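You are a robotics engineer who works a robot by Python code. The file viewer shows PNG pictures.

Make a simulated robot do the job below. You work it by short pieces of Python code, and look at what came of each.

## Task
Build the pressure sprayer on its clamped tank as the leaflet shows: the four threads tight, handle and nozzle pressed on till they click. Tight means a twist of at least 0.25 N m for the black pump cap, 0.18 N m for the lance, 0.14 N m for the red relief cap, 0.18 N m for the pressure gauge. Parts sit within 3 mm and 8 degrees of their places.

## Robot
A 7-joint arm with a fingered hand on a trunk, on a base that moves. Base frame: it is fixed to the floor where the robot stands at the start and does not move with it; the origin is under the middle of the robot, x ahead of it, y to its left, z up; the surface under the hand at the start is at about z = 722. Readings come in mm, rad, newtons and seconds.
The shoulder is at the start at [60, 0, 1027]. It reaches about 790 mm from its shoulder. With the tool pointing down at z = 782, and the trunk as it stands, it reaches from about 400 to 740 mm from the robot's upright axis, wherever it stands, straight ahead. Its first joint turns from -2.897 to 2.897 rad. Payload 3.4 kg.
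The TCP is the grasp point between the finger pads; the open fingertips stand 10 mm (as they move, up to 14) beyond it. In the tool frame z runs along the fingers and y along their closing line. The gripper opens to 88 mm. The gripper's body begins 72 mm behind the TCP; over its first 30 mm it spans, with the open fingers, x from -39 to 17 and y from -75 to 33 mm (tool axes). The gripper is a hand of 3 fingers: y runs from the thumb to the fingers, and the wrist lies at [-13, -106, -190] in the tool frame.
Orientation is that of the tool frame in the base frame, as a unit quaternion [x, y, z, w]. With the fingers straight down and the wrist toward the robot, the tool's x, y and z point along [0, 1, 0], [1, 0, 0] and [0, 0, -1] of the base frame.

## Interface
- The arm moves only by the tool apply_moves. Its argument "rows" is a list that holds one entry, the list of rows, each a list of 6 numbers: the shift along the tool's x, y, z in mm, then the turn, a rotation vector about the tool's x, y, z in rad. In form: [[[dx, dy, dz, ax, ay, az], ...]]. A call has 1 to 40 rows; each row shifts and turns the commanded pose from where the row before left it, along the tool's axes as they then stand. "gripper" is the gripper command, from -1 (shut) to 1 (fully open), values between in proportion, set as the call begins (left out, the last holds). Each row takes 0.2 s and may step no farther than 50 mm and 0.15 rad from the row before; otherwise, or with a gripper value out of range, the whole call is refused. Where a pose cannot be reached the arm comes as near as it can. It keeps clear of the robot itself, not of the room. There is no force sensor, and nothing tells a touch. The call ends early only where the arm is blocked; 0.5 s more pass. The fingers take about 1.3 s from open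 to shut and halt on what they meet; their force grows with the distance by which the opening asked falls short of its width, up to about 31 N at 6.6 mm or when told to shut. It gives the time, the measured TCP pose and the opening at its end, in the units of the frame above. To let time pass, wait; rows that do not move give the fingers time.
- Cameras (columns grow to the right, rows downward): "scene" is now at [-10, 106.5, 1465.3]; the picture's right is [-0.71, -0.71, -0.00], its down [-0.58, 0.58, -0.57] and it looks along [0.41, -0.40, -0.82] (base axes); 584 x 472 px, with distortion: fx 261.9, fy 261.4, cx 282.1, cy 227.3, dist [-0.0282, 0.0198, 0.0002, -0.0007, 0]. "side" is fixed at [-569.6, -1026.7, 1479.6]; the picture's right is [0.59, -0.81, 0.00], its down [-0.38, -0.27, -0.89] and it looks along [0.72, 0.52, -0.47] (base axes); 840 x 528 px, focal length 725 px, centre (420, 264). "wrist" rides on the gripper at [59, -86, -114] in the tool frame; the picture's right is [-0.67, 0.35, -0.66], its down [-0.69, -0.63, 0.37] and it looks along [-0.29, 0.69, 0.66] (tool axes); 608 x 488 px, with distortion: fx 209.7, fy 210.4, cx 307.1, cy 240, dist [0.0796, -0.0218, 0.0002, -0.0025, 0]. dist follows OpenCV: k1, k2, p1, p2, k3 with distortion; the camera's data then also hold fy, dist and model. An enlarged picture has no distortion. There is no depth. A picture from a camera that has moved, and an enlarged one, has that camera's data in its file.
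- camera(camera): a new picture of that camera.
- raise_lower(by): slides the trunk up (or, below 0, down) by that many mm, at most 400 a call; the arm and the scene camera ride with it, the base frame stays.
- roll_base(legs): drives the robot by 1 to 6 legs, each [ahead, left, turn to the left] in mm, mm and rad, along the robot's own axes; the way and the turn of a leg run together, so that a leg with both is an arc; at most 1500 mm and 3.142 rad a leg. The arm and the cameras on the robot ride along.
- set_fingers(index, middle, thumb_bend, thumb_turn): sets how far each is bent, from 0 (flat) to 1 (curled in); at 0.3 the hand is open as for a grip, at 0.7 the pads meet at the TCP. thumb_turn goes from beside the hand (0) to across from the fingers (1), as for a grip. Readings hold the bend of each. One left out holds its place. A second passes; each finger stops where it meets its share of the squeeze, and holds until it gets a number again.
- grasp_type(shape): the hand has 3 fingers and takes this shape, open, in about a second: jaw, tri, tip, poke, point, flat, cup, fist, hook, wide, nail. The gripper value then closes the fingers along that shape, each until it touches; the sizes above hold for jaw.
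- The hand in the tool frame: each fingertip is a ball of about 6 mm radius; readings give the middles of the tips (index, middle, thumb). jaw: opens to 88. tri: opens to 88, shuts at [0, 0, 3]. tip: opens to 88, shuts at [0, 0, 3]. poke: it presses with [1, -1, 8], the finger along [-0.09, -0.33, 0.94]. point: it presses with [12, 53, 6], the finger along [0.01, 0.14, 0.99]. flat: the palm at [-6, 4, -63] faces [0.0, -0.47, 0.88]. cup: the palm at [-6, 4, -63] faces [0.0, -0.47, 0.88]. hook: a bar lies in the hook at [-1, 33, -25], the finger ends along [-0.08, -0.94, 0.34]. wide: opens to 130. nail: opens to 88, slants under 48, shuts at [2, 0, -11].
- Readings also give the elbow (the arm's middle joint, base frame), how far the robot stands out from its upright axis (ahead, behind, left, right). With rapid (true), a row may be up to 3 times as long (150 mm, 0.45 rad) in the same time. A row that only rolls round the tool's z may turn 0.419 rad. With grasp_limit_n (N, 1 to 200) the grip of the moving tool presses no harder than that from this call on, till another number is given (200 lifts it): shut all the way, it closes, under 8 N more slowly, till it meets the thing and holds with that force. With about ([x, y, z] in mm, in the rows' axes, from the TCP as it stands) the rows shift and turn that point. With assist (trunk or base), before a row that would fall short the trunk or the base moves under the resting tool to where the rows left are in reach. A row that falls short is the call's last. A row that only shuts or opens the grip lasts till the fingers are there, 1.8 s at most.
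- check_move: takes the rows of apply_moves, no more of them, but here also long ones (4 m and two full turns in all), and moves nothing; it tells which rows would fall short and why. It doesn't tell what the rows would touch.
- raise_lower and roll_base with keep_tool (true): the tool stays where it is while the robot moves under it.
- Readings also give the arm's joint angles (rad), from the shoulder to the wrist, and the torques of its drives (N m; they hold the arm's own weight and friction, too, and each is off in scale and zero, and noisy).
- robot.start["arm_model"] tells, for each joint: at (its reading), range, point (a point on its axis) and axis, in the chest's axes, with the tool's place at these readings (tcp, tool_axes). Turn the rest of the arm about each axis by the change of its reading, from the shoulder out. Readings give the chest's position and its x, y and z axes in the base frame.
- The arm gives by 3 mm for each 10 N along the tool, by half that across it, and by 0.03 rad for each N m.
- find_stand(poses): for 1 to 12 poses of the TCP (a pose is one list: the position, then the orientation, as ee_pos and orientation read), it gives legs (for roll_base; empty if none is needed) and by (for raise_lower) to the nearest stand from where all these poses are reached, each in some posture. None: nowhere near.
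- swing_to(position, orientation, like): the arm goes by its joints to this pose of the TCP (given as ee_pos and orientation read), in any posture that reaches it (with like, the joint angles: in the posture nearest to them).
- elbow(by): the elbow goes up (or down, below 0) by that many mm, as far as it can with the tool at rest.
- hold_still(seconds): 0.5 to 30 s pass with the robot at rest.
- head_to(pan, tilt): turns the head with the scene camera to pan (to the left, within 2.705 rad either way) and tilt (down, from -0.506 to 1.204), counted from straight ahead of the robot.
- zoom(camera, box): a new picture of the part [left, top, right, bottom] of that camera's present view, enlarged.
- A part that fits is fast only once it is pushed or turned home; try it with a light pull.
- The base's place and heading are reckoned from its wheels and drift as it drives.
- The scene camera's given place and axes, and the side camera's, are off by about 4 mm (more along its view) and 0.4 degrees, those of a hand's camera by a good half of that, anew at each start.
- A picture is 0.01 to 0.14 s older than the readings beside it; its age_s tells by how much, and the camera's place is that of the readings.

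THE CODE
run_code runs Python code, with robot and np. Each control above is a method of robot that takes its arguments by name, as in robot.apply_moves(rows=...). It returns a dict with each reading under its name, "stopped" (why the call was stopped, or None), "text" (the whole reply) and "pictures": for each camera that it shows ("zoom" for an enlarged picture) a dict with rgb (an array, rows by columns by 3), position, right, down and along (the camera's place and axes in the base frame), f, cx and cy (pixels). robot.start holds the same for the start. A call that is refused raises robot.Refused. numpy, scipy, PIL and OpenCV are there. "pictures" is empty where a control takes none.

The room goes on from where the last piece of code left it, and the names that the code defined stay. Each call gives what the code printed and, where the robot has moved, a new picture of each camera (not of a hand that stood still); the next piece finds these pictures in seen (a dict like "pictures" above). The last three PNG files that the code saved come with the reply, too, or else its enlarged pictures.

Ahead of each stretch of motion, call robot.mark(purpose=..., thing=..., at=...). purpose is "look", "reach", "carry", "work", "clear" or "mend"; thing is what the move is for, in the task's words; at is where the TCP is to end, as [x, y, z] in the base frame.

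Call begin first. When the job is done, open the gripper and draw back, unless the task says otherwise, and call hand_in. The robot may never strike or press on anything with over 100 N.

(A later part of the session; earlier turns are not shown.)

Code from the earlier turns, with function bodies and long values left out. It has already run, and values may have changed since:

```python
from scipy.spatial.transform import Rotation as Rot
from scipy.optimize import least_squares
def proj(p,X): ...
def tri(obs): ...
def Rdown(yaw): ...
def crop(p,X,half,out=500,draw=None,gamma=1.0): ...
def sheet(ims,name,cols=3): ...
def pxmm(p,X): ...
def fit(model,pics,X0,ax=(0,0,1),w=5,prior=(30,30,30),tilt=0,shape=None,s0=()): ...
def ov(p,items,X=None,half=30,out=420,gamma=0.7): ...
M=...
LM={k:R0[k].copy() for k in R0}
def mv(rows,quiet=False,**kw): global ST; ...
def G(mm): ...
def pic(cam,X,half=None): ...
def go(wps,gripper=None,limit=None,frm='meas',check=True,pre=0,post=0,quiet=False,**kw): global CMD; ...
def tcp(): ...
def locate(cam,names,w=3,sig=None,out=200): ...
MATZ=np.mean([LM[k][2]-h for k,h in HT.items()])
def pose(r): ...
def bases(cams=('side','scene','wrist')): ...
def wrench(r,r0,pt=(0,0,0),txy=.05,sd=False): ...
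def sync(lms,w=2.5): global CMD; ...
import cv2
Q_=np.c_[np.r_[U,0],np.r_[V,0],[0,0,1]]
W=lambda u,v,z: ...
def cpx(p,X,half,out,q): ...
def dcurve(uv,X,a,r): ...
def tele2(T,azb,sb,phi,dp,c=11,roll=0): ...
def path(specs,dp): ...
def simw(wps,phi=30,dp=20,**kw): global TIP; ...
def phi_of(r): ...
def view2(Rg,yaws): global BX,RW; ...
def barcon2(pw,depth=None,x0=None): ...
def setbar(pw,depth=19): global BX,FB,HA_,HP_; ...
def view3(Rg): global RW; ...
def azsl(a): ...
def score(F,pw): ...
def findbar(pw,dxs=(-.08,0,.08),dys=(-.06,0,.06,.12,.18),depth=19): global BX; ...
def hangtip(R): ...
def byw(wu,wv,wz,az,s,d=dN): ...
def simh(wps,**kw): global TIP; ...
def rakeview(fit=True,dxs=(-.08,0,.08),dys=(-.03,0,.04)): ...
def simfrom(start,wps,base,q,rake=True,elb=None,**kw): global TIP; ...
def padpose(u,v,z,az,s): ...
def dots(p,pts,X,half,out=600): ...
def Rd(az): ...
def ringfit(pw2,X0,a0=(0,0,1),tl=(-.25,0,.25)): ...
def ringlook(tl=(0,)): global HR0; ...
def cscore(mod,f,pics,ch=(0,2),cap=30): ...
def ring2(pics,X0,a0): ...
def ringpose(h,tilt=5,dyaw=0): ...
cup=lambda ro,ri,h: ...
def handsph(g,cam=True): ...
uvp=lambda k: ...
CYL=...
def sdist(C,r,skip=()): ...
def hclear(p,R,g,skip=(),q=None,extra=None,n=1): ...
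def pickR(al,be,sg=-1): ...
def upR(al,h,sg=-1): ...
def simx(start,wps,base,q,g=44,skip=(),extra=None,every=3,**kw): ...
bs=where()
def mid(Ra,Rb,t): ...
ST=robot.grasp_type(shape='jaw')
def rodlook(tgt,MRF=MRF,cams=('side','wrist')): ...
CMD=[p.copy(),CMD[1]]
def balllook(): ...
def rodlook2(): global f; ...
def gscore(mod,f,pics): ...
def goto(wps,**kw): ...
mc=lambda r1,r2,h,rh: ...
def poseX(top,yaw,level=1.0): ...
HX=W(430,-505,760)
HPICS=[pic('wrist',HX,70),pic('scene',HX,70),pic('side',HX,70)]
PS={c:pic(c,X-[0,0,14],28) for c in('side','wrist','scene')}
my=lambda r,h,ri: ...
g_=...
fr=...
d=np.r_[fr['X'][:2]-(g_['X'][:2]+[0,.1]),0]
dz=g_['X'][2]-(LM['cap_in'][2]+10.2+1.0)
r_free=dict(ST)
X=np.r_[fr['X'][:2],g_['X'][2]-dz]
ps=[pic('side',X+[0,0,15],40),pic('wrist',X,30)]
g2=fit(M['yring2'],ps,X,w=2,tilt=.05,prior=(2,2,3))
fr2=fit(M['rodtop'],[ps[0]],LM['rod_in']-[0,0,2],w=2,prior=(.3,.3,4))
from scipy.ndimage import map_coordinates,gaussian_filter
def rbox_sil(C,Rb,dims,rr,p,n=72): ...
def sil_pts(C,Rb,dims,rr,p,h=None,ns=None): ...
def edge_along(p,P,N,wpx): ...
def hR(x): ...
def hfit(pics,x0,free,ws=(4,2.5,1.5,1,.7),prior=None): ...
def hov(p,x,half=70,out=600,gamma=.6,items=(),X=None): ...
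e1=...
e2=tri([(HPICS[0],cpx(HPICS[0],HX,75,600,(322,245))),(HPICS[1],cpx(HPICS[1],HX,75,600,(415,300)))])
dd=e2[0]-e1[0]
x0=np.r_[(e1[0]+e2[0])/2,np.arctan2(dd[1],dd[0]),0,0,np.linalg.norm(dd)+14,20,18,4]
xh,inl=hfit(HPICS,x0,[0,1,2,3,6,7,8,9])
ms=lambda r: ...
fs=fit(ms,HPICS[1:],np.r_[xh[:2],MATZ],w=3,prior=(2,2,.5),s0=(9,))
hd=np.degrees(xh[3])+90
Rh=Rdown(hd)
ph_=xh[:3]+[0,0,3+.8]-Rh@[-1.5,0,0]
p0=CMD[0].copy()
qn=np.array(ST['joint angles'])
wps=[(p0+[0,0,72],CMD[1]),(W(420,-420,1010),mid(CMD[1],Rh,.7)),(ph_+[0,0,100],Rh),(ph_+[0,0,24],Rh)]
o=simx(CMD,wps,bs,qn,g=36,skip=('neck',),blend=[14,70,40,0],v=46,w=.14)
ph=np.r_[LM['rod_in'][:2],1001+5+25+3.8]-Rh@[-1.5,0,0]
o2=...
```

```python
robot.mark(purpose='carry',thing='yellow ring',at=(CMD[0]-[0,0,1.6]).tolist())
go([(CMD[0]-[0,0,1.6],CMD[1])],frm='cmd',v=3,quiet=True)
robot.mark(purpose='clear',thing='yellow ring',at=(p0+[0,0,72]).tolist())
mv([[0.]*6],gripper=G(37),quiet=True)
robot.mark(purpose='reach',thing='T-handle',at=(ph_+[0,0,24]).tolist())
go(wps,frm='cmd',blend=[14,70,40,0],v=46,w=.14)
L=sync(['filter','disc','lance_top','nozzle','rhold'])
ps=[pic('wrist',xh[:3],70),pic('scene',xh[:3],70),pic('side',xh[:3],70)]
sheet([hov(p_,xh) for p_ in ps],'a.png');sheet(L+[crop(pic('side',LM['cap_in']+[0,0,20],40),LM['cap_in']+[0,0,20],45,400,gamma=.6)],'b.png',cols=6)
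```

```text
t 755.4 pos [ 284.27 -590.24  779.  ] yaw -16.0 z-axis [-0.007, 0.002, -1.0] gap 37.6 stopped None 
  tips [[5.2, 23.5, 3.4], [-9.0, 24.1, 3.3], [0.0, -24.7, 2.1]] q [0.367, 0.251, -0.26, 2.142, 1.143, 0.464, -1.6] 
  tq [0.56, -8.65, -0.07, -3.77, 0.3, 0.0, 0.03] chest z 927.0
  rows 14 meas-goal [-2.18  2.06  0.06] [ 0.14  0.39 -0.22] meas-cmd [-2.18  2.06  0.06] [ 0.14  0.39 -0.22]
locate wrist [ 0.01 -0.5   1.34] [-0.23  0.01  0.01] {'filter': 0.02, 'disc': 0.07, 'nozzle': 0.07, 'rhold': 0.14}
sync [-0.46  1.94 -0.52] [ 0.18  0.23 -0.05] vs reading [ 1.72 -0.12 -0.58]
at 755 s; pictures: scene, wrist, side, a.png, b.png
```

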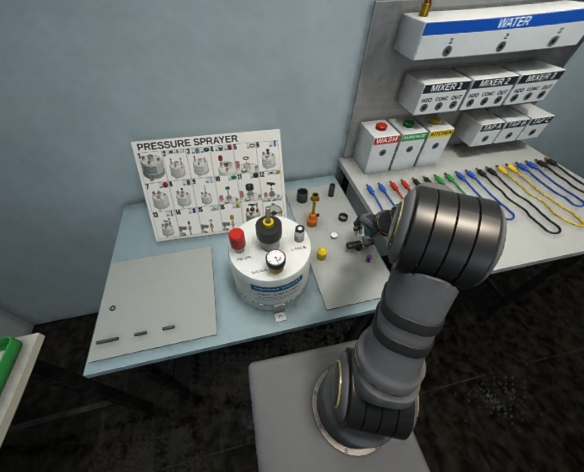

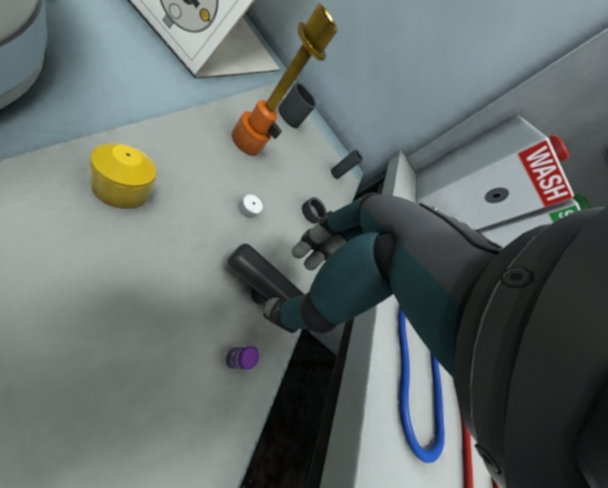

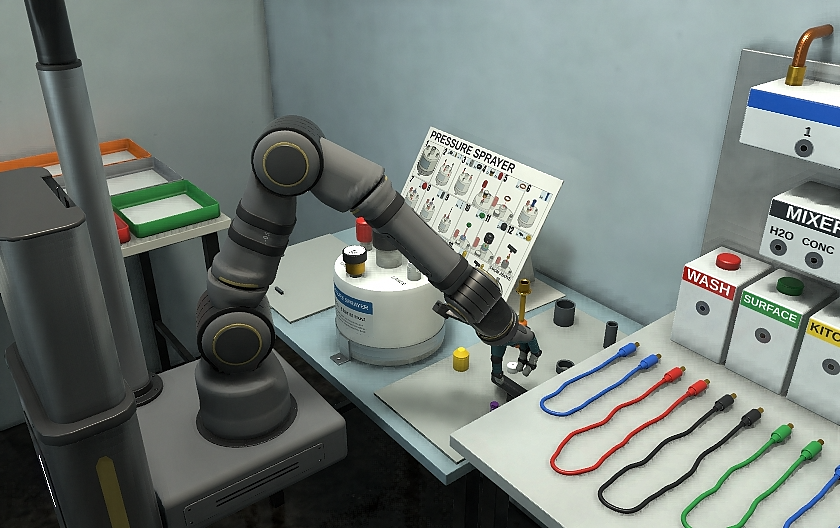

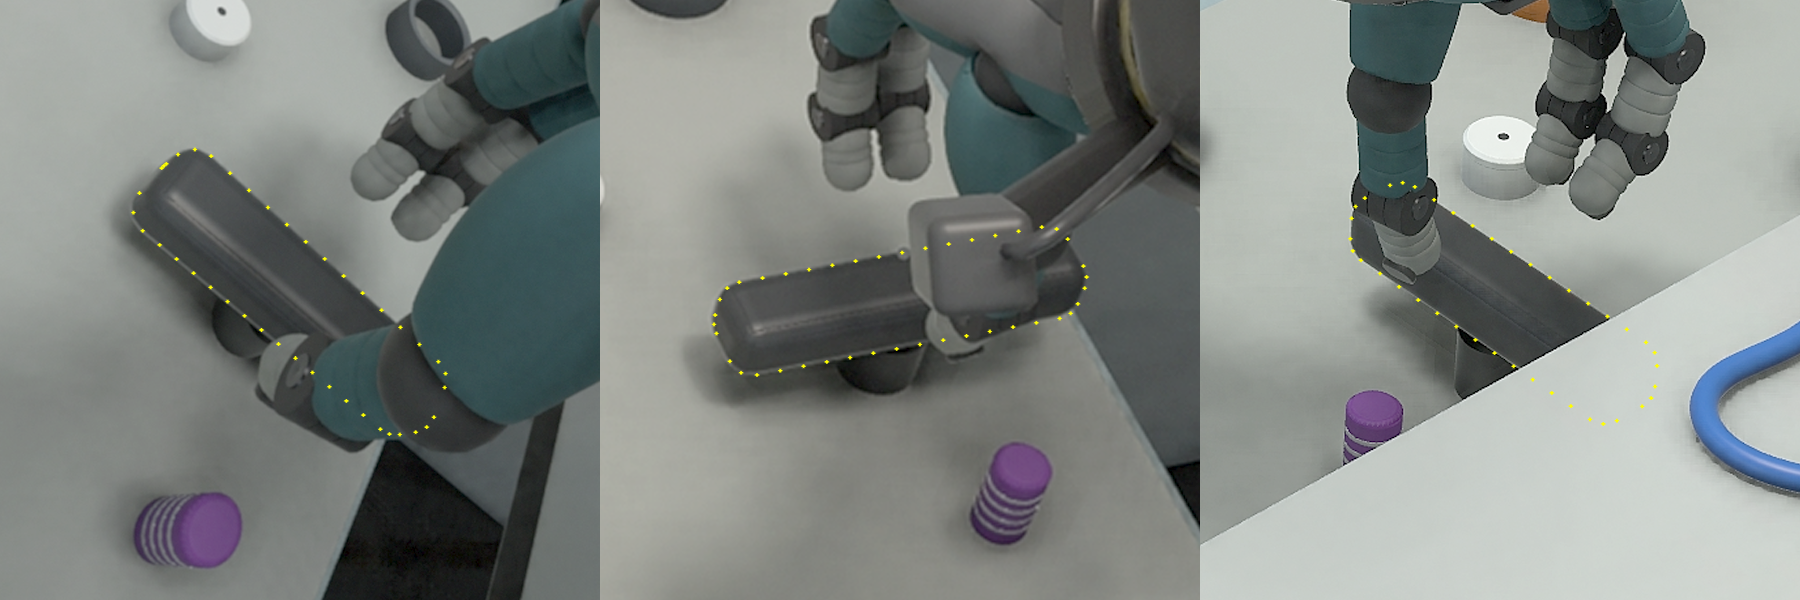

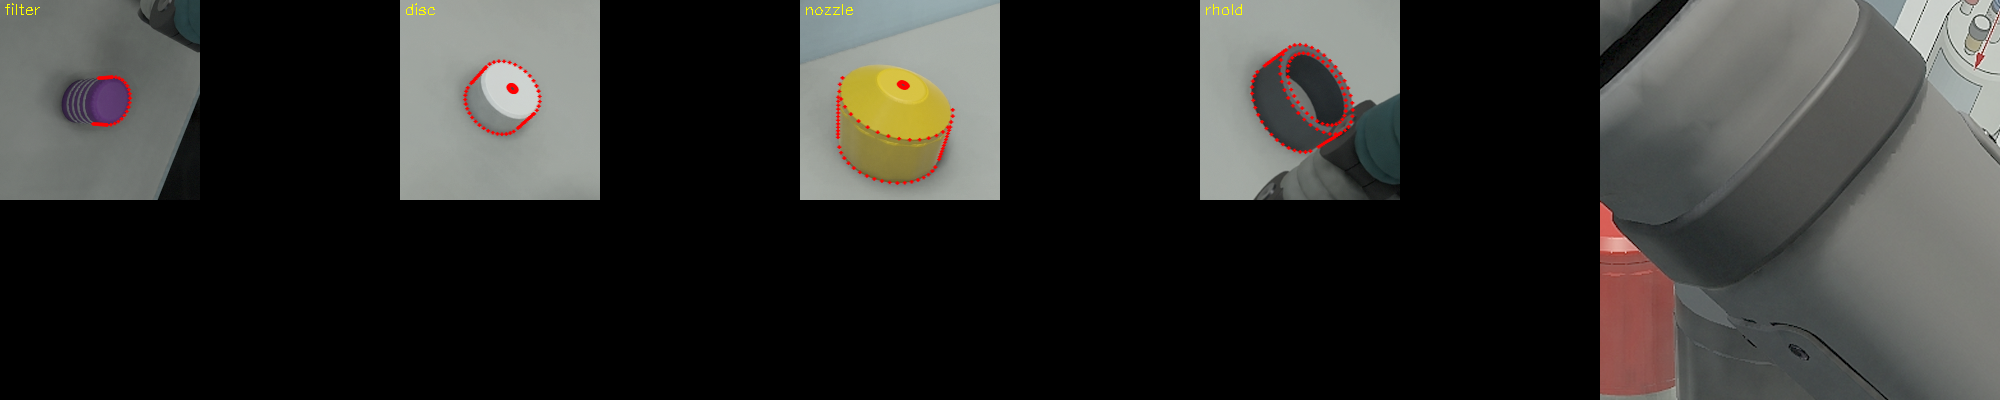

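```python
ph_=xh[:3]+[0,0,3.6]-Rh@[-1.0,0,0]
robot.mark(purpose='reach',thing='T-handle',at=ph_.tolist())
goto([(ph_,Rh)],v=12,gripper=G(30))
mv([[0.]*6]*3,gripper=G(8))
bases();locate('wrist',['filter','disc','nozzle'],w=2.5)
ps=[pic('wrist',xh[:3],70),pic('scene',xh[:3],70),pic('side',xh[:3],70)]
x1,inl=hfit(ps,xh,[0,1,2,3,4,5],ws=(2,1.2,.7),prior=[2,2,.5,.04,.02,.02,1,1,1,1]);print(x1[:3]-xh[:3],np.degrees(x1[3:6]-xh[3:6]),inl)
p,R=tcp();HC=R.T@(x1[:3]-p);HRb=R.T@hR(x1);print('in hand',HC)
sheet([hov(p_,x1) for p_ in ps],'a.png')
```

```text
t 756.7 pos [ 286.16 -592.75  755.9 ] yaw -16.0 z-axis [-0.007, 0.002, -1.0] gap 29.5 stopped None 
  tips [[5.7, 21.5, 3.7], [-9.0, 21.2, 3.0], [0.4, -22.1, 3.3]] q [0.408, 0.321, -0.22, 2.14, 1.281, 0.442, -1.749] 
  tq [0.03, -8.67, -0.3, -3.68, 0.25, 0.12, 0.03] chest z 927.0
  rows 4 meas-goal [-0.15  0.03  1.16] [ 0.14  0.39 -0.22] meas-cmd [-0.15  0.03  1.16] [ 0.14  0.39 -0.22]
t 758.6 pos [ 286.46 -592.46  755.9 ] yaw -15.8 z-axis [-0.007, 0.002, -1.0] gap 11.8 stopped None 
  tips [[6.3, 12.1, 3.9], [-10.0, 14.6, 3.0], [-2.1, -14.1, 2.2]] q [0.408, 0.321, -0.218, 2.14, 1.283, 0.443, -1.751] 
  tq [0.3, -9.18, -0.63, -3.48, 0.16, -0.05, 0.05] chest z 927.0
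locate wrist [ 0.08 -0.13  0.85] [-0.03 -0.06 -0.02] {'filter': 0.07, 'disc': 0.1, 'nozzle': 0.09}
[-1.56  0.36  1.48] [ 4.06 -0.81  0.45] 0.7923076923076923
in hand [-1.17 -2.46  2.95]
at 759 s; pictures: scene, wrist, side, a.png
```

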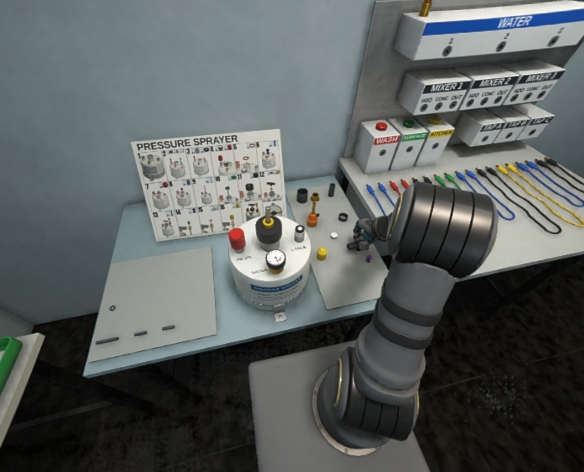

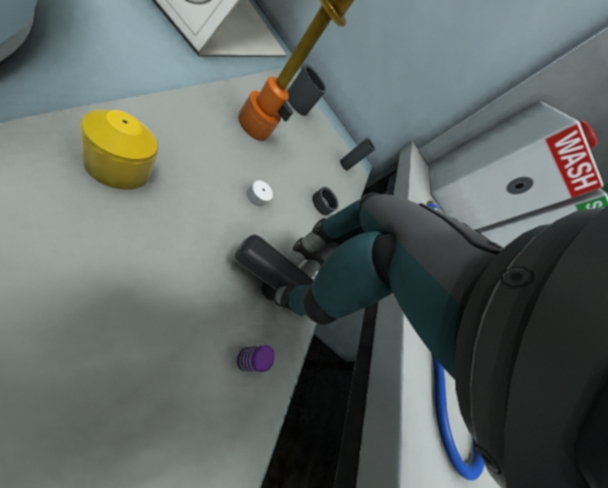

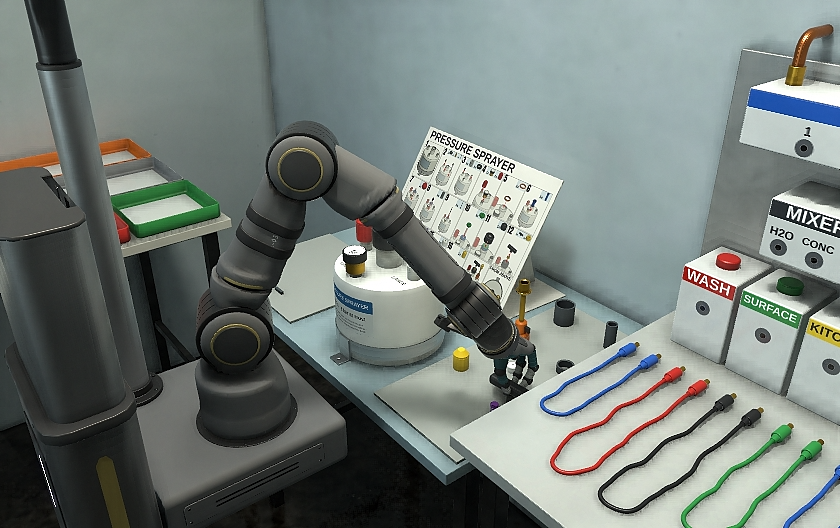

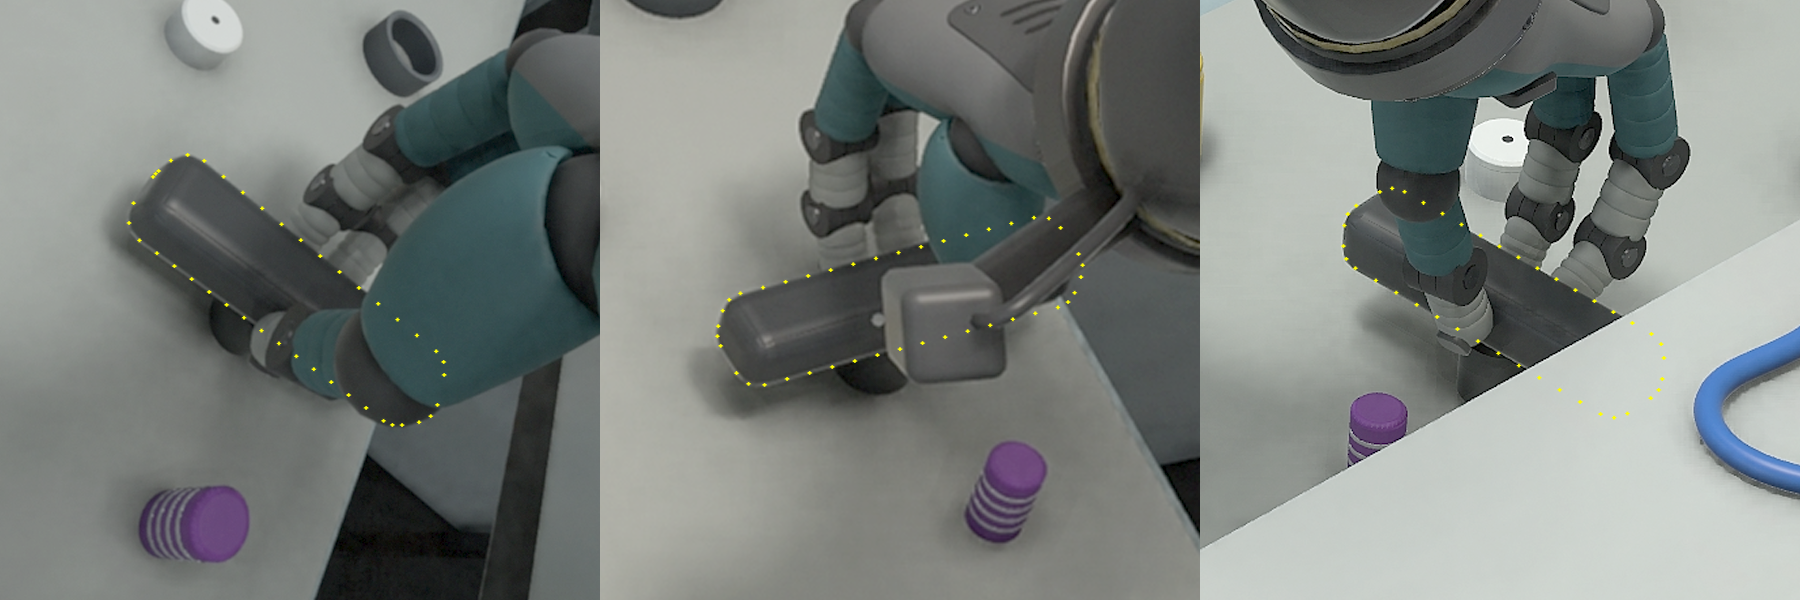

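```python
for i in range(6):CYL.pop('hand%d'%i)
Rh2=Rdown(hd-4);ph=np.r_[LM['rod_in'][:2],1001+8+25]-Rh2@HC
ex_=np.array([[HC[0]+s_,HC[1],3,12] for s_ in np.linspace(-35,35,6)]+[[HC[0],HC[1],20,10]])
wps=[(CMD[0]+[0,0,150],Rh),(W(412,-390,1045),Rh2),(ph+[0,0,12],Rh2),(ph,Rh2)]
o=simx(CMD,wps,bs,np.array(ST['joint angles']),g=16,skip=('matR','table'),extra=ex_,blend=[60,60,12,0],v=42,w=.14)
robot.mark(purpose='carry',thing='T-handle',at=ph.tolist())
go(wps,frm='cmd',blend=[60,60,12,0],v=42,w=.14)
L=sync(['red_in','gauge_in','cap_in'])
p,R=tcp();Rb=R@HRb;x0=xh.copy();x0[:3]=p+R@HC;x0[3]=np.arctan2(Rb[1,0],Rb[0,0])
ps=[pic(c,x0[:3]-[0,0,15],60) for c in('wrist','side','scene')]
x1,inl=hfit(ps[:2],x0,[0,1,2,3,4,5],ws=(2.5,1.5,1,.7),prior=[3,3,3,.05,.08,.08,1,1,1,1]);print(x1[:3]-x0[:3],np.degrees(x1[3:6]),inl)
sheet([hov(p_,x1,half=58,X=x1[:3]-[0,0,15],items=[dict(X=LM['rod_in'],ax=(0,0,1),model=M['rodtop'])]) for p_ in ps],'a.png');sheet(L,'b.png')
```

```text
rows 14 min clear (5, 'part', 'rod') max err 0.0 q end [ 0.28 -0.43  0.46  1.91  0.04  0.99  0.24] limit margin [2.47 1.03 2.1  0.42 1.64 0.98 1.31] min|q6| 0.46
   [(18, 'part', 'ntop'), (61, 'part', 'ntop'), (107, 'part', 'lport'), (75, 'part', 'rod'), (16, 'part', 'rod'), (5, 'part', 'rod')]
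t 762.2 pos [ 328.6  -311.98 1038.  ] yaw -19.9 z-axis [0.002, 0.001, -1.0] gap 12.2 stopped None 
  tips [[5.5, 10.9, 2.7], [-9.8, 12.1, 2.7], [0.0, -14.2, 1.9]] q [0.211, -0.414, 0.422, 1.897, -0.002, 0.997, 0.283] 
  tq [0.2, -1.79, -0.96, -4.88, -0.06, -0.6, 0.07] chest z 926.7
  rows 14 meas-goal [2.01 2.06 1.05] [ 0.07 -0.09 -0.07] meas-cmd [2.01 2.06 1.06] [ 0.07 -0.09 -0.07]
locate wrist [0.74 0.52 0.07] [ 0.17 -0.11  0.01] {'red_in': 0.18, 'gauge_in': 0.06, 'cap_in': 0.04}
sync [1.32 0.86 1.38] [-0.05 -0.01 -0.22] vs reading [-0.69 -1.2   0.32]
[ 0.33  0.49 -0.73] [-107.69    0.31    2.35] 0.8271604938271605
at 762 s; pictures: scene, wrist, side, a.png, b.png
```

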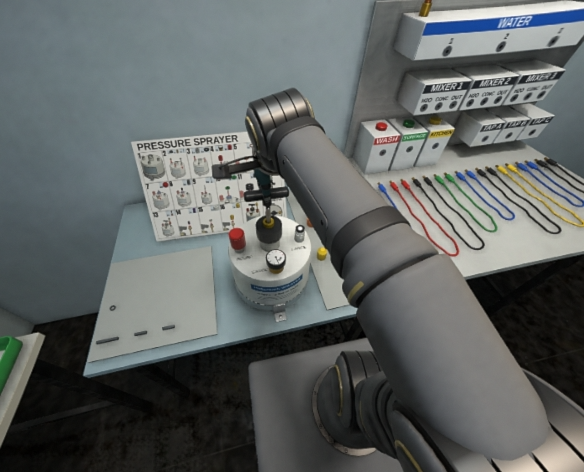

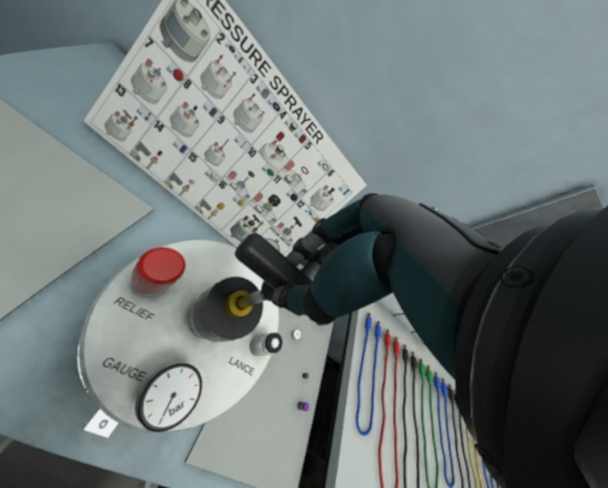

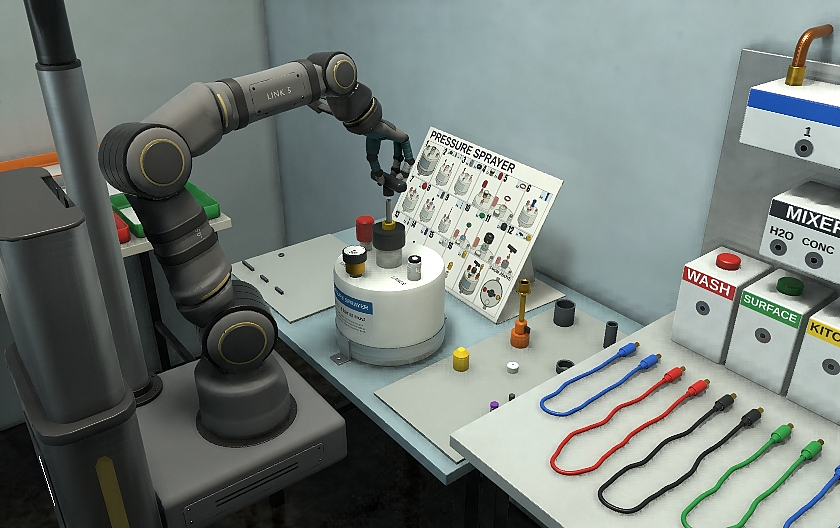

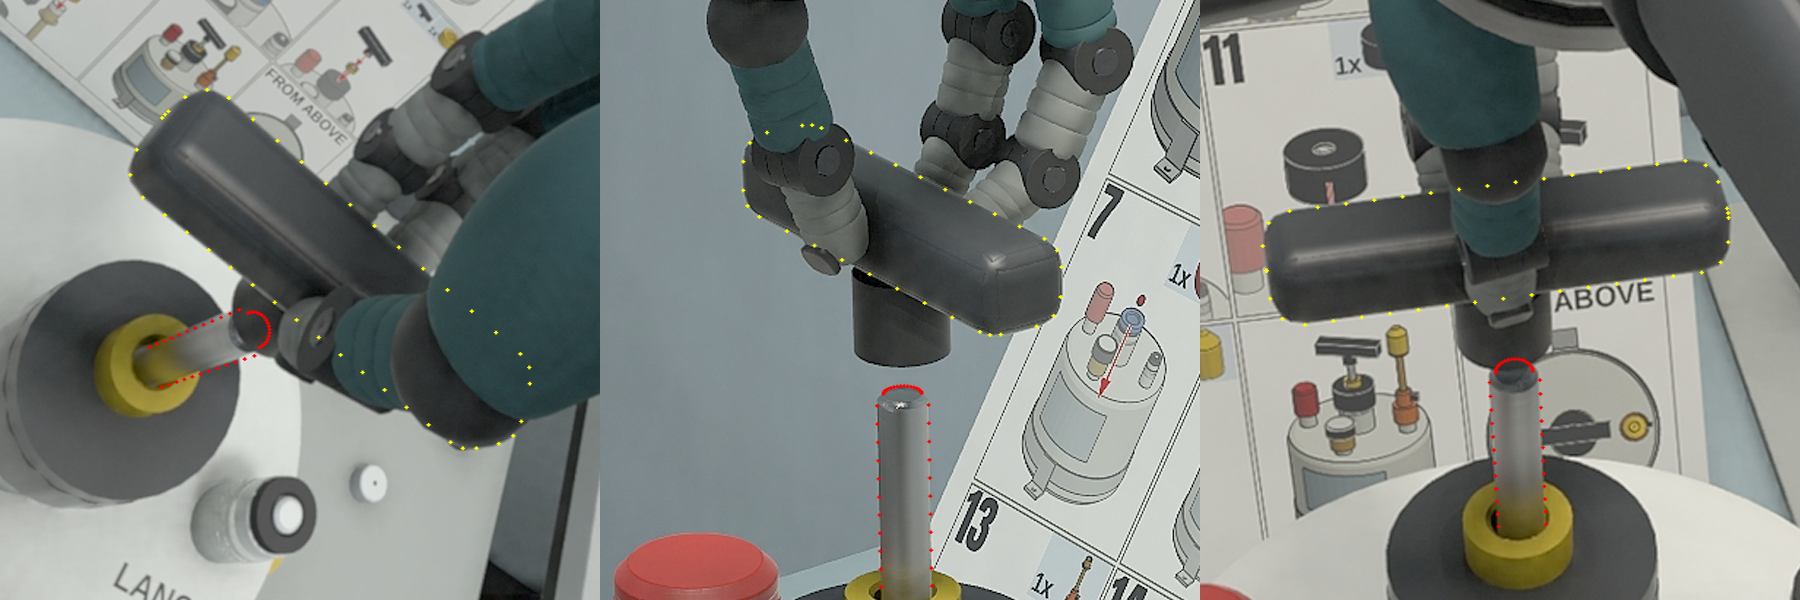

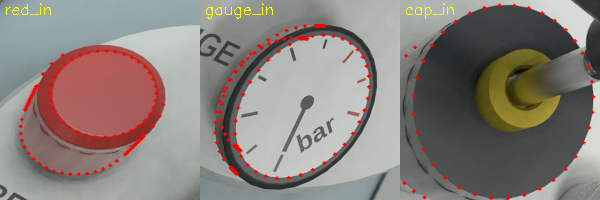

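```python
def handle_meas(x0,name='a.png',rod=True,sockcams=('side','scene','wrist')):
    global PS
    PS={c:pic(c,x0[:3]-[0,0,15],58) for c in('wrist','side','scene')};ps=list(PS.values())
    x1,inl=hfit(ps,x0,[0,1,2,3,4,5],ws=(2,1.2,.7),prior=[3,3,3,.05,.08,.08,1,1,1,1]);a=hR(x1)[:,2]
    print('bar',x1[:3],'heading %.1f'%np.degrees(x1[3]),'axis',a.round(3).tolist(),'inl %.2f'%inl,'socket end by bar',x1[:3]-a*25)
    pz={c:pic(c,x1[:3]-a*25,22) for c in sockcams}
    fs=fit(M['sock'],list(pz.values()),x1[:3]-a*25,a,w=1.5,tilt=.02,prior=(2,2,2));print('socket',fs['X'],fs['ax'].round(3).tolist(),'inl %.2f'%fs['inl'])
    sheet([hov(p_,x1,half=55,X=x1[:3]-[0,0,20],items=[fs]) for p_ in ps],name);return x1,fs
M['sock']={'side':[('c',9.2,0,(-80,80)),('s',9.2,1,9)],'scene':[('c',9.2,0,(25,80)),('c',9.2,0,(-80,-25)),('s',9.2,1,7)],'wrist':[('c',9.2,0,(-85,-20))]}
locate('scene',['red_in','gauge_in','cap_in','dip_in'])
x1,fs=handle_meas(x1)
mr={'side':M['rodtop'],'wrist':[('s',5,-8,-30)],'scene':[('s',5,-5,-30)]}
fr=fit(mr,[pic(c,LM['rod_in']-[0,0,20],28) for c in('side','wrist','scene')],LM['rod_in'],w=2,prior=(2,2,2),tilt=.02);print('rod',fr['X'],fr['ax'].round(3).tolist(),fr['inl']);print(fs['X']-fr['X'])
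```

```text
locate scene [ 0.02 -0.04  1.05] [ 0.04  0.01 -0.09] {'red_in': 0.11, 'gauge_in': 0.02, 'cap_in': 0.24, 'dip_in': 0.26}
bar [ 325.4  -313.06 1034.63] heading -107.8 axis [0.077, -0.017, 0.997] inl 0.85 socket end by bar [ 323.48 -312.63 1009.71]
socket [ 325.18 -313.28 1009.35] [0.033, 0.016, 0.999] inl 0.78
rod [ 324.18 -314.06 1000.88] [-0.001, -0.001, 1.0] 0.9111111111111111
[1.   0.78 8.46]
at 762 s; pictures: a.png
```

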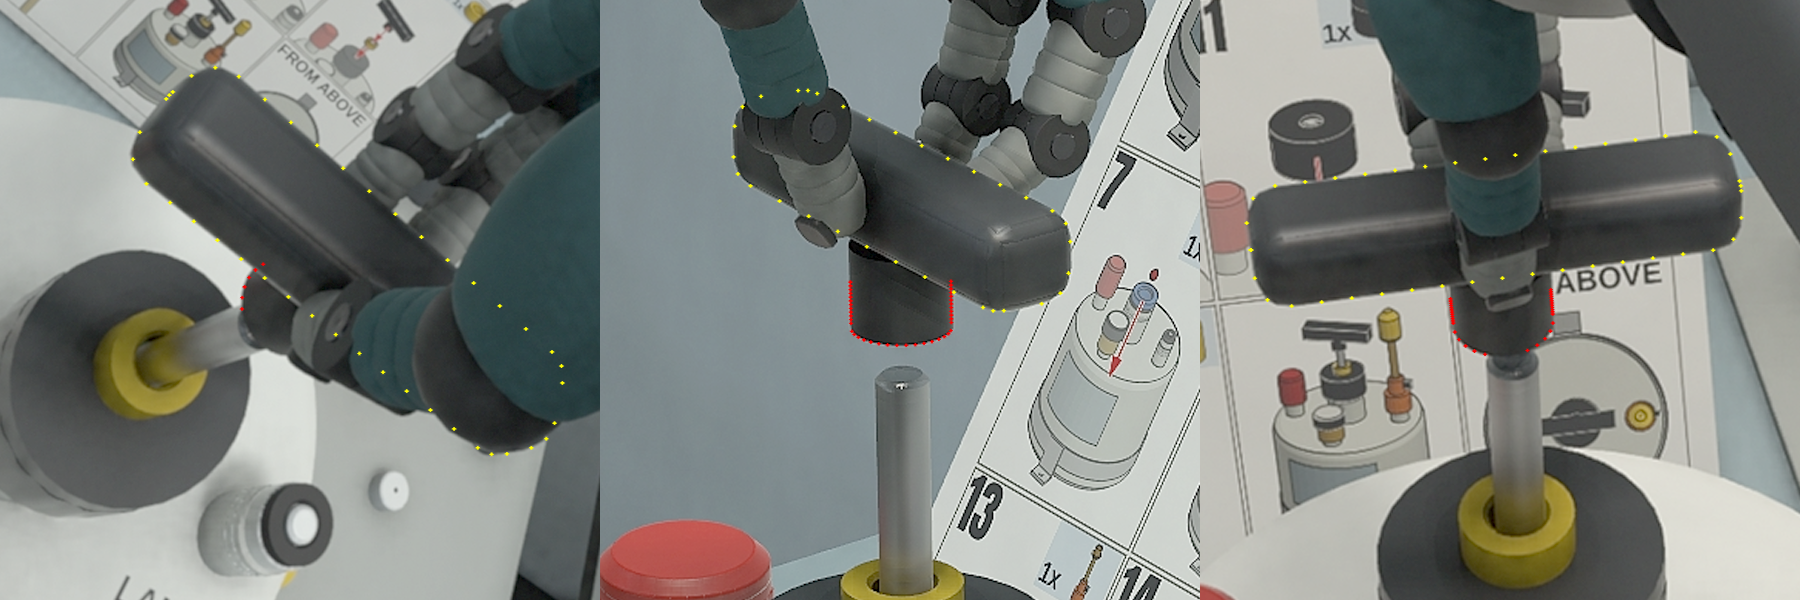

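```python
Qz=Rot.from_euler('z',2.0,degrees=True).as_matrix();b=fs['X'];p0=CMD[0].copy();r_free=dict(ST)
pa=np.r_[fr['X'][:2],b[2]]+Qz@(p0-b);Ra=Qz@CMD[1]
robot.mark(purpose='carry',thing='T-handle',at=(pa-[0,0,17]).tolist())
go([(pa-[0,0,4.5],Ra),(pa-[0,0,17],Ra)],frm='cmd',v=5,blend=[1.5,0]);print(wrench(ST,r_free))
bases();locate('wrist',['red_in','gauge_in','cap_in'],w=2.5);locate('scene',['red_in','gauge_in','cap_in','dip_in'])
x0=x1.copy();x0[:3]=np.r_[fr['X'][:2],x1[2]-17];x0[3]+=np.radians(2);x0[4:6]=0
x2,fs2=handle_meas(x0);print(fs2['X']-fr['X'],'tcp-cmd',tcp()[0]-CMD[0])
```

```text
t 763.7 pos [ 327.09 -313.67 1022.1 ] yaw -17.7 z-axis [0.003, -0.0, -1.0] gap 12.2 stopped None 
  tips [[5.5, 10.9, 2.7], [-9.8, 12.1, 2.7], [0.0, -14.2, 1.9]] q [0.19, -0.426, 0.396, 1.965, 0.021, 0.937, 0.236] 
  tq [0.1, -1.89, -1.35, -4.89, -0.03, -0.6, 0.01] chest z 926.7
  rows 6 meas-goal [0.18 0.19 0.78] [-0.03 -0.16  0.06] meas-cmd [0.18 0.19 0.78] [-0.03 -0.16  0.06]
[ 0.21  0.13 -0.21 -0.02  0.   -0.07]
locate wrist [0.01 1.   0.54] [ 0.08 -0.05 -0.01] {'red_in': 0.18, 'gauge_in': 0.13, 'cap_in': 0.02}
locate scene [0.08 0.04 1.14] [ 0.04  0.01 -0.13] {'red_in': 0.08, 'gauge_in': 0.01, 'cap_in': 0.17, 'dip_in': 0.21}
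bar [ 323.97 -314.5  1017.63] heading -106.0 axis [0.045, -0.004, 0.999] inl 0.79 socket end by bar [ 322.85 -314.39  992.66]
socket [ 323.77 -314.76  992.31] [0.044, 0.017, 0.999] inl 0.90
[-0.42 -0.7  -8.57] tcp-cmd [-0.49 -0.71  0.08]
at 764 s; pictures: scene, wrist, side, a.png
```

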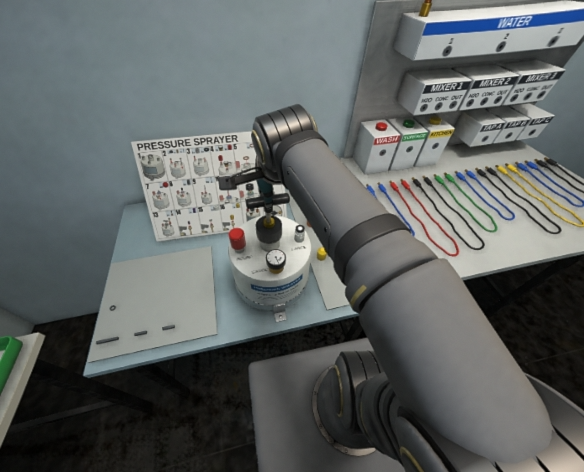

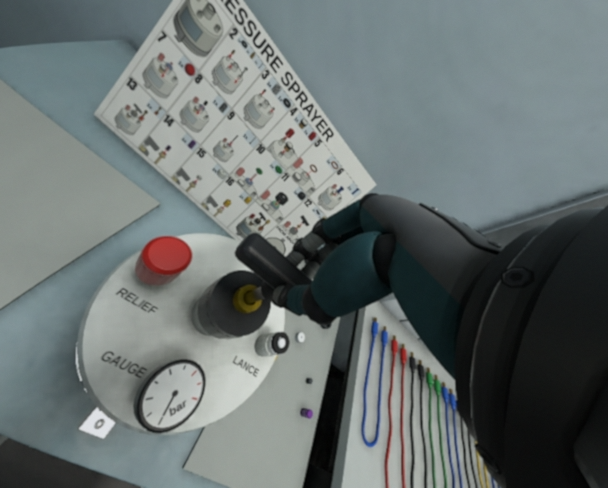

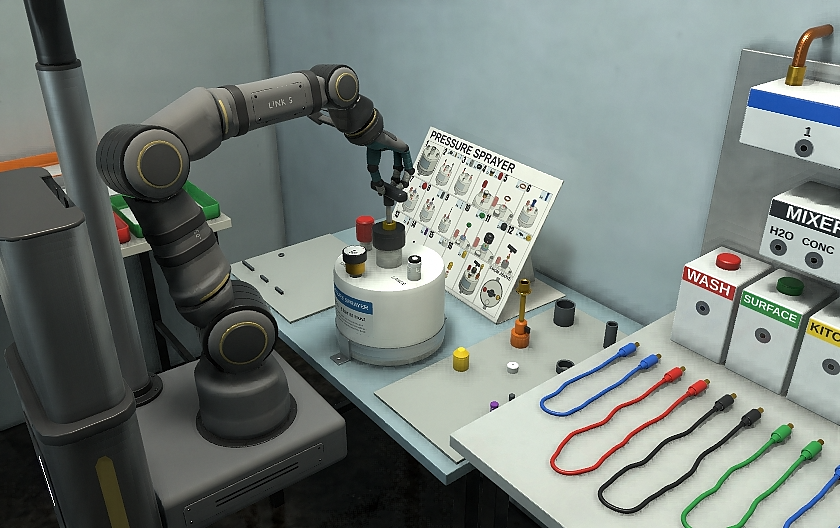

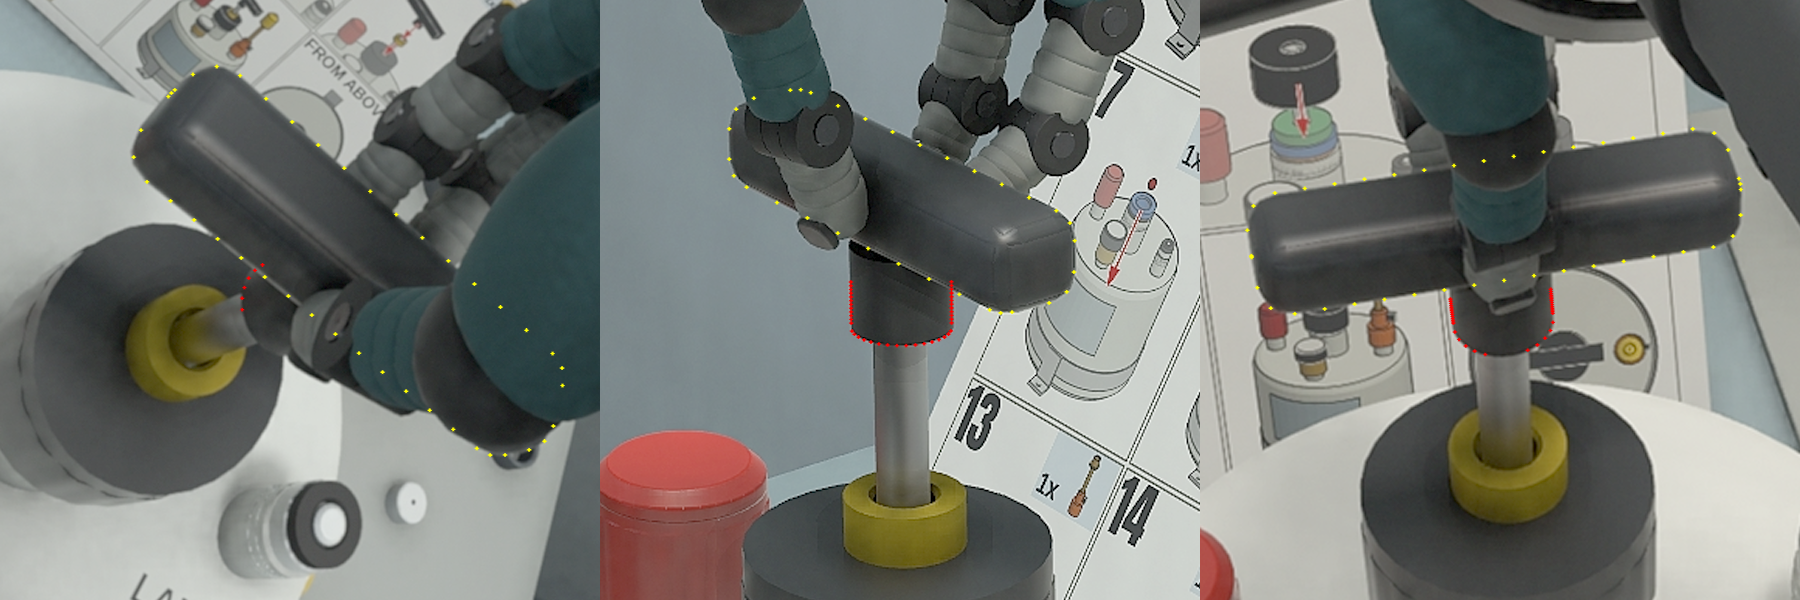

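```python
SZ=fs2['X'].copy();r_free=dict(ST);z_c0=CMD[0][2];LOG=[];ims=[]
def sockz(guess):
    global SZ
    bases(('side',));p_=pic('side',guess,22);g=fit(M['sock']['side'],[p_],guess,w=2.5,prior=(.3,.3,4));SZ=g['X'];return ov(p_,g,g['X']+[0,0,-5],36,300,.55),g['inl']
robot.mark(purpose='work',thing='T-handle',at=(CMD[0]-[0,0,20]).tolist())
Fp=0
for st in(4,3,3,3,3,3):
    go([(CMD[0]+[.05,.1,-st],CMD[1])],frm='cmd',v=4,quiet=True);w_=wrench(ST,r_free)
    im,inl=sockz(SZ-[0,0,st-max(0,w_[2]-Fp)*.35]);Fp=w_[2];ims.append(im)
    print('cmd %.1f'%(z_c0-CMD[0][2]),'tcp %.1f'%pose(ST)[0][2],'socket below free rod top %.2f'%(fr['X'][2]-SZ[2]),'inl %.2f'%inl,w_,ST['fingertips'])
    if w_[2]>17:break
sheet(ims,'a.png',cols=6)
```

```text
cmd 4.0 tcp 1016.5 socket below free rod top 12.16 inl 0.95 [-0.22 -0.13  0.14  0.02 -0.    0.11] [[3.8, 12.3, 2.7], [-9.1, 12.3, 2.1], [2.7, -14.7, 1.6]]
cmd 7.0 tcp 1014.7 socket below free rod top 14.88 inl 0.72 [ 1.51  1.05  0.6   0.   -0.    0.03] [[6.8, 10.3, 2.9], [-8.6, 13.9, 3.4], [-4.6, -14.3, 1.9]]
cmd 10.0 tcp 1013.2 socket below free rod top 15.78 inl 0.95 [ 0.08 -0.52  4.52  0.02  0.    0.12] [[8.3, 9.6, 3.2], [-8.1, 12.6, 2.9], [0.1, -14.9, 1.7]]
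cmd 13.0 tcp 1012.6 socket below free rod top 15.91 inl 0.90 [ 1.02 -0.42 10.76  0.01 -0.    0.03] [[4.6, 12.0, 3.5], [-8.5, 9.3, 1.7], [2.9, -14.9, 1.6]]
cmd 16.0 tcp 1012.1 socket below free rod top 16.08 inl 0.90 [ 1.92 -0.26 14.83  0.01 -0.01  0.02] [[4.5, 12.0, 3.4], [-8.7, 11.8, 1.7], [2.6, -15.0, 1.9]]
cmd 19.0 tcp 1011.2 socket below free rod top 15.81 inl 0.78 [ 1.76 -0.78 20.95  0.01 -0.02 -0.07] [[5.3, 11.8, 3.0], [-8.6, 11.3, 1.7], [3.6, -14.7, 1.4]]
at 773 s; pictures: scene, wrist, side, a.png
```

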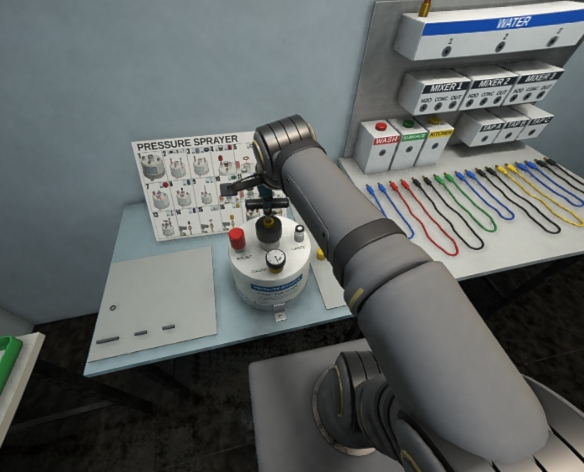

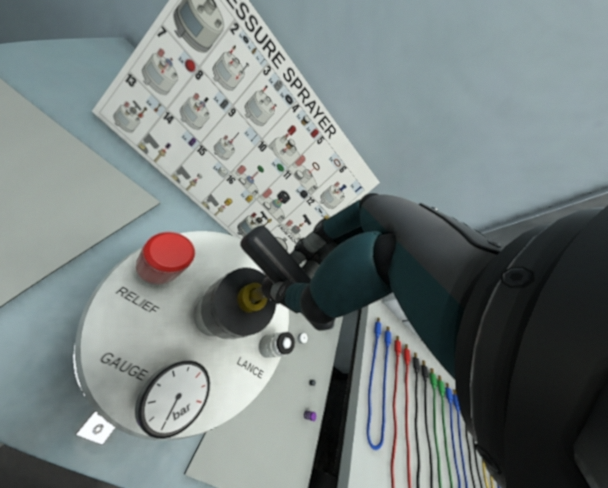

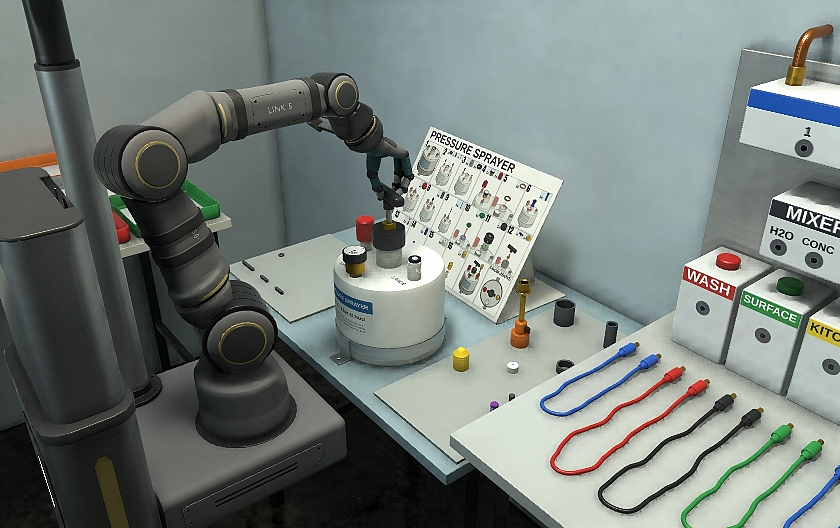

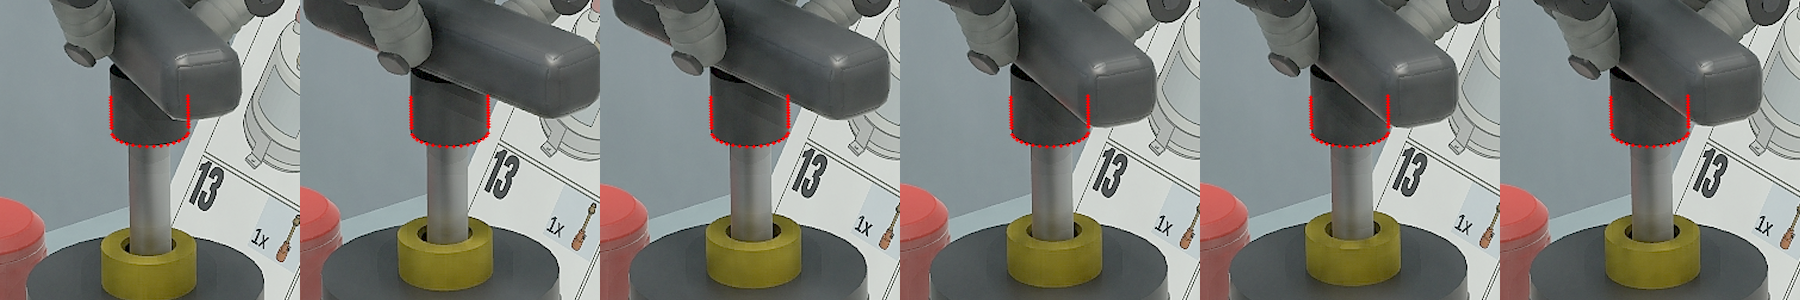

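```python
print(ST['text'][:1500]);ims=[]
for st in(3.5,3.5):
    go([(CMD[0]+[0,0,-st],CMD[1])],frm='cmd',v=4,quiet=True);w_=wrench(ST,r_free)
    im,inl=sockz(SZ);ims.append(im)
    print('cmd %.1f'%(z_c0-CMD[0][2]),'tcp %.1f'%pose(ST)[0][2],'socket below free rod top %.2f'%(fr['X'][2]-SZ[2]),'inl %.2f'%inl,w_,ST['fingertips'],ST['time'])
    if w_[2]>33:break
bases();locate('wrist',['red_in','gauge_in','cap_in'],w=2.5);locate('scene',['red_in','gauge_in','cap_in','dip_in'])
def hbest(x0,ps):
    best=None
    for dh in range(-24,25,8):
        x=x0.copy();x[3]+=np.radians(dh);y,i_=hfit(ps,x,[0,1,2,3],ws=(3,1.5,.7),prior=[1,1,2,.15,.08,.08,1,1,1,1])
        if best is None or i_>best[1]:best=(y,i_)
    return best
x0=x2.copy();x0[2]=SZ[2]+25.2;x0[4:6]=0
for c in('side','scene','wrist'):
    y,i_=hbest(x0,[pic(c,x0[:3]-[0,0,15],58)]);print(c,y[:3],np.degrees(y[3]),i_)
x3,fs3=handle_meas(y)
```

```text
time: 772.4
ee_pos: [316.5, -324.6, 1011.2]
orientation: [0.807, 0.59, 0.005, 0.003]
finger_gap: 13.9
shape: jaw
bend: [0.65, 0.67, 0.61, 1.0]
fingertips: [[5.3, 11.8, 3.0], [-8.6, 11.3, 1.7], [3.6, -14.7, 1.4]]
joint angles: [0.188, -0.431, 0.4, 2.009, 0.019, 0.894, 0.244]
joint torques: [-0.28, 5.55, 0.53, 3.73, 0.18, 2.04, -0.22]
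elbow: [-100.9, -272.4, 1176.0]
joints allow a turn about the tool's z of: [1.92, -2.443]
trunk travel left (down, up): [-401.0, 189.0]
robot x, y, heading: [-91.1, -304.7, -0.292]
stands out: [440.0, 267.0, 267.0, 274.0]
chest position: [-94.8, -303.3, 928.3]
chest axes: [[0.9575, -0.2883, 0.0021], [0.2883, 0.9575, -0.0003], [-0.0019, 0.0009, 1.0]]
head pan, tilt: [-0.201, 0.85]
cmd 22.5 tcp 1010.7 socket below free rod top 15.81 inl 0.93 [ 0.06 -1.04 27.8   0.02 -0.01  0.03] [[5.3, 11.8, 3.0], [-8.6, 11.3, 1.7], [3.6, -14.7, 1.4]] 773.9
cmd 26.0 tcp 1010.3 socket below free rod top 15.81 inl 0.82 [-0.47 -0.96 32.38  0.01 -0.02 -0.01] [[5.3, 11.8, 3.0], [-8.6, 11.3, 1.7], [3.6, -14.7, 1.4]] 774.6
locate wrist [ 0.33 -0.34  1.49] [-0.07 -0.1  -0.  ] {'red_in': 0.09, 'gauge_in': 0.07, 'cap_in': 0.09}
locate scene [ 0.08 -0.03  0.73] [ 0.05  0.02 -0.11] {'red_in': 0.03, 'gauge_in': 0.02, 'cap_in': 0.19, 'dip_in': 0.28}
side [ 324.05 -314.67 1009.94] -84.74976223551549 0.8863636363636364
scene [ 324.98 -313.54 1009.29] -113.29927025159596 0.8541666666666666
wrist [ 323.79 -314.76 1010.36] -80.74498228700286 0.9772727272727273
bar [ 323.69 -314.13 1010.41] heading -80.2 axis [0.009, -0.016, 1.0] inl 0.87 socket end by bar [ 323.48 -313.74  985.41]
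socket [ 324.65 -313.37  984.55] [0.008, -0.014, 1.0] inl 0.81
at 775 s; pictures: scene, wrist, side, a.png
```

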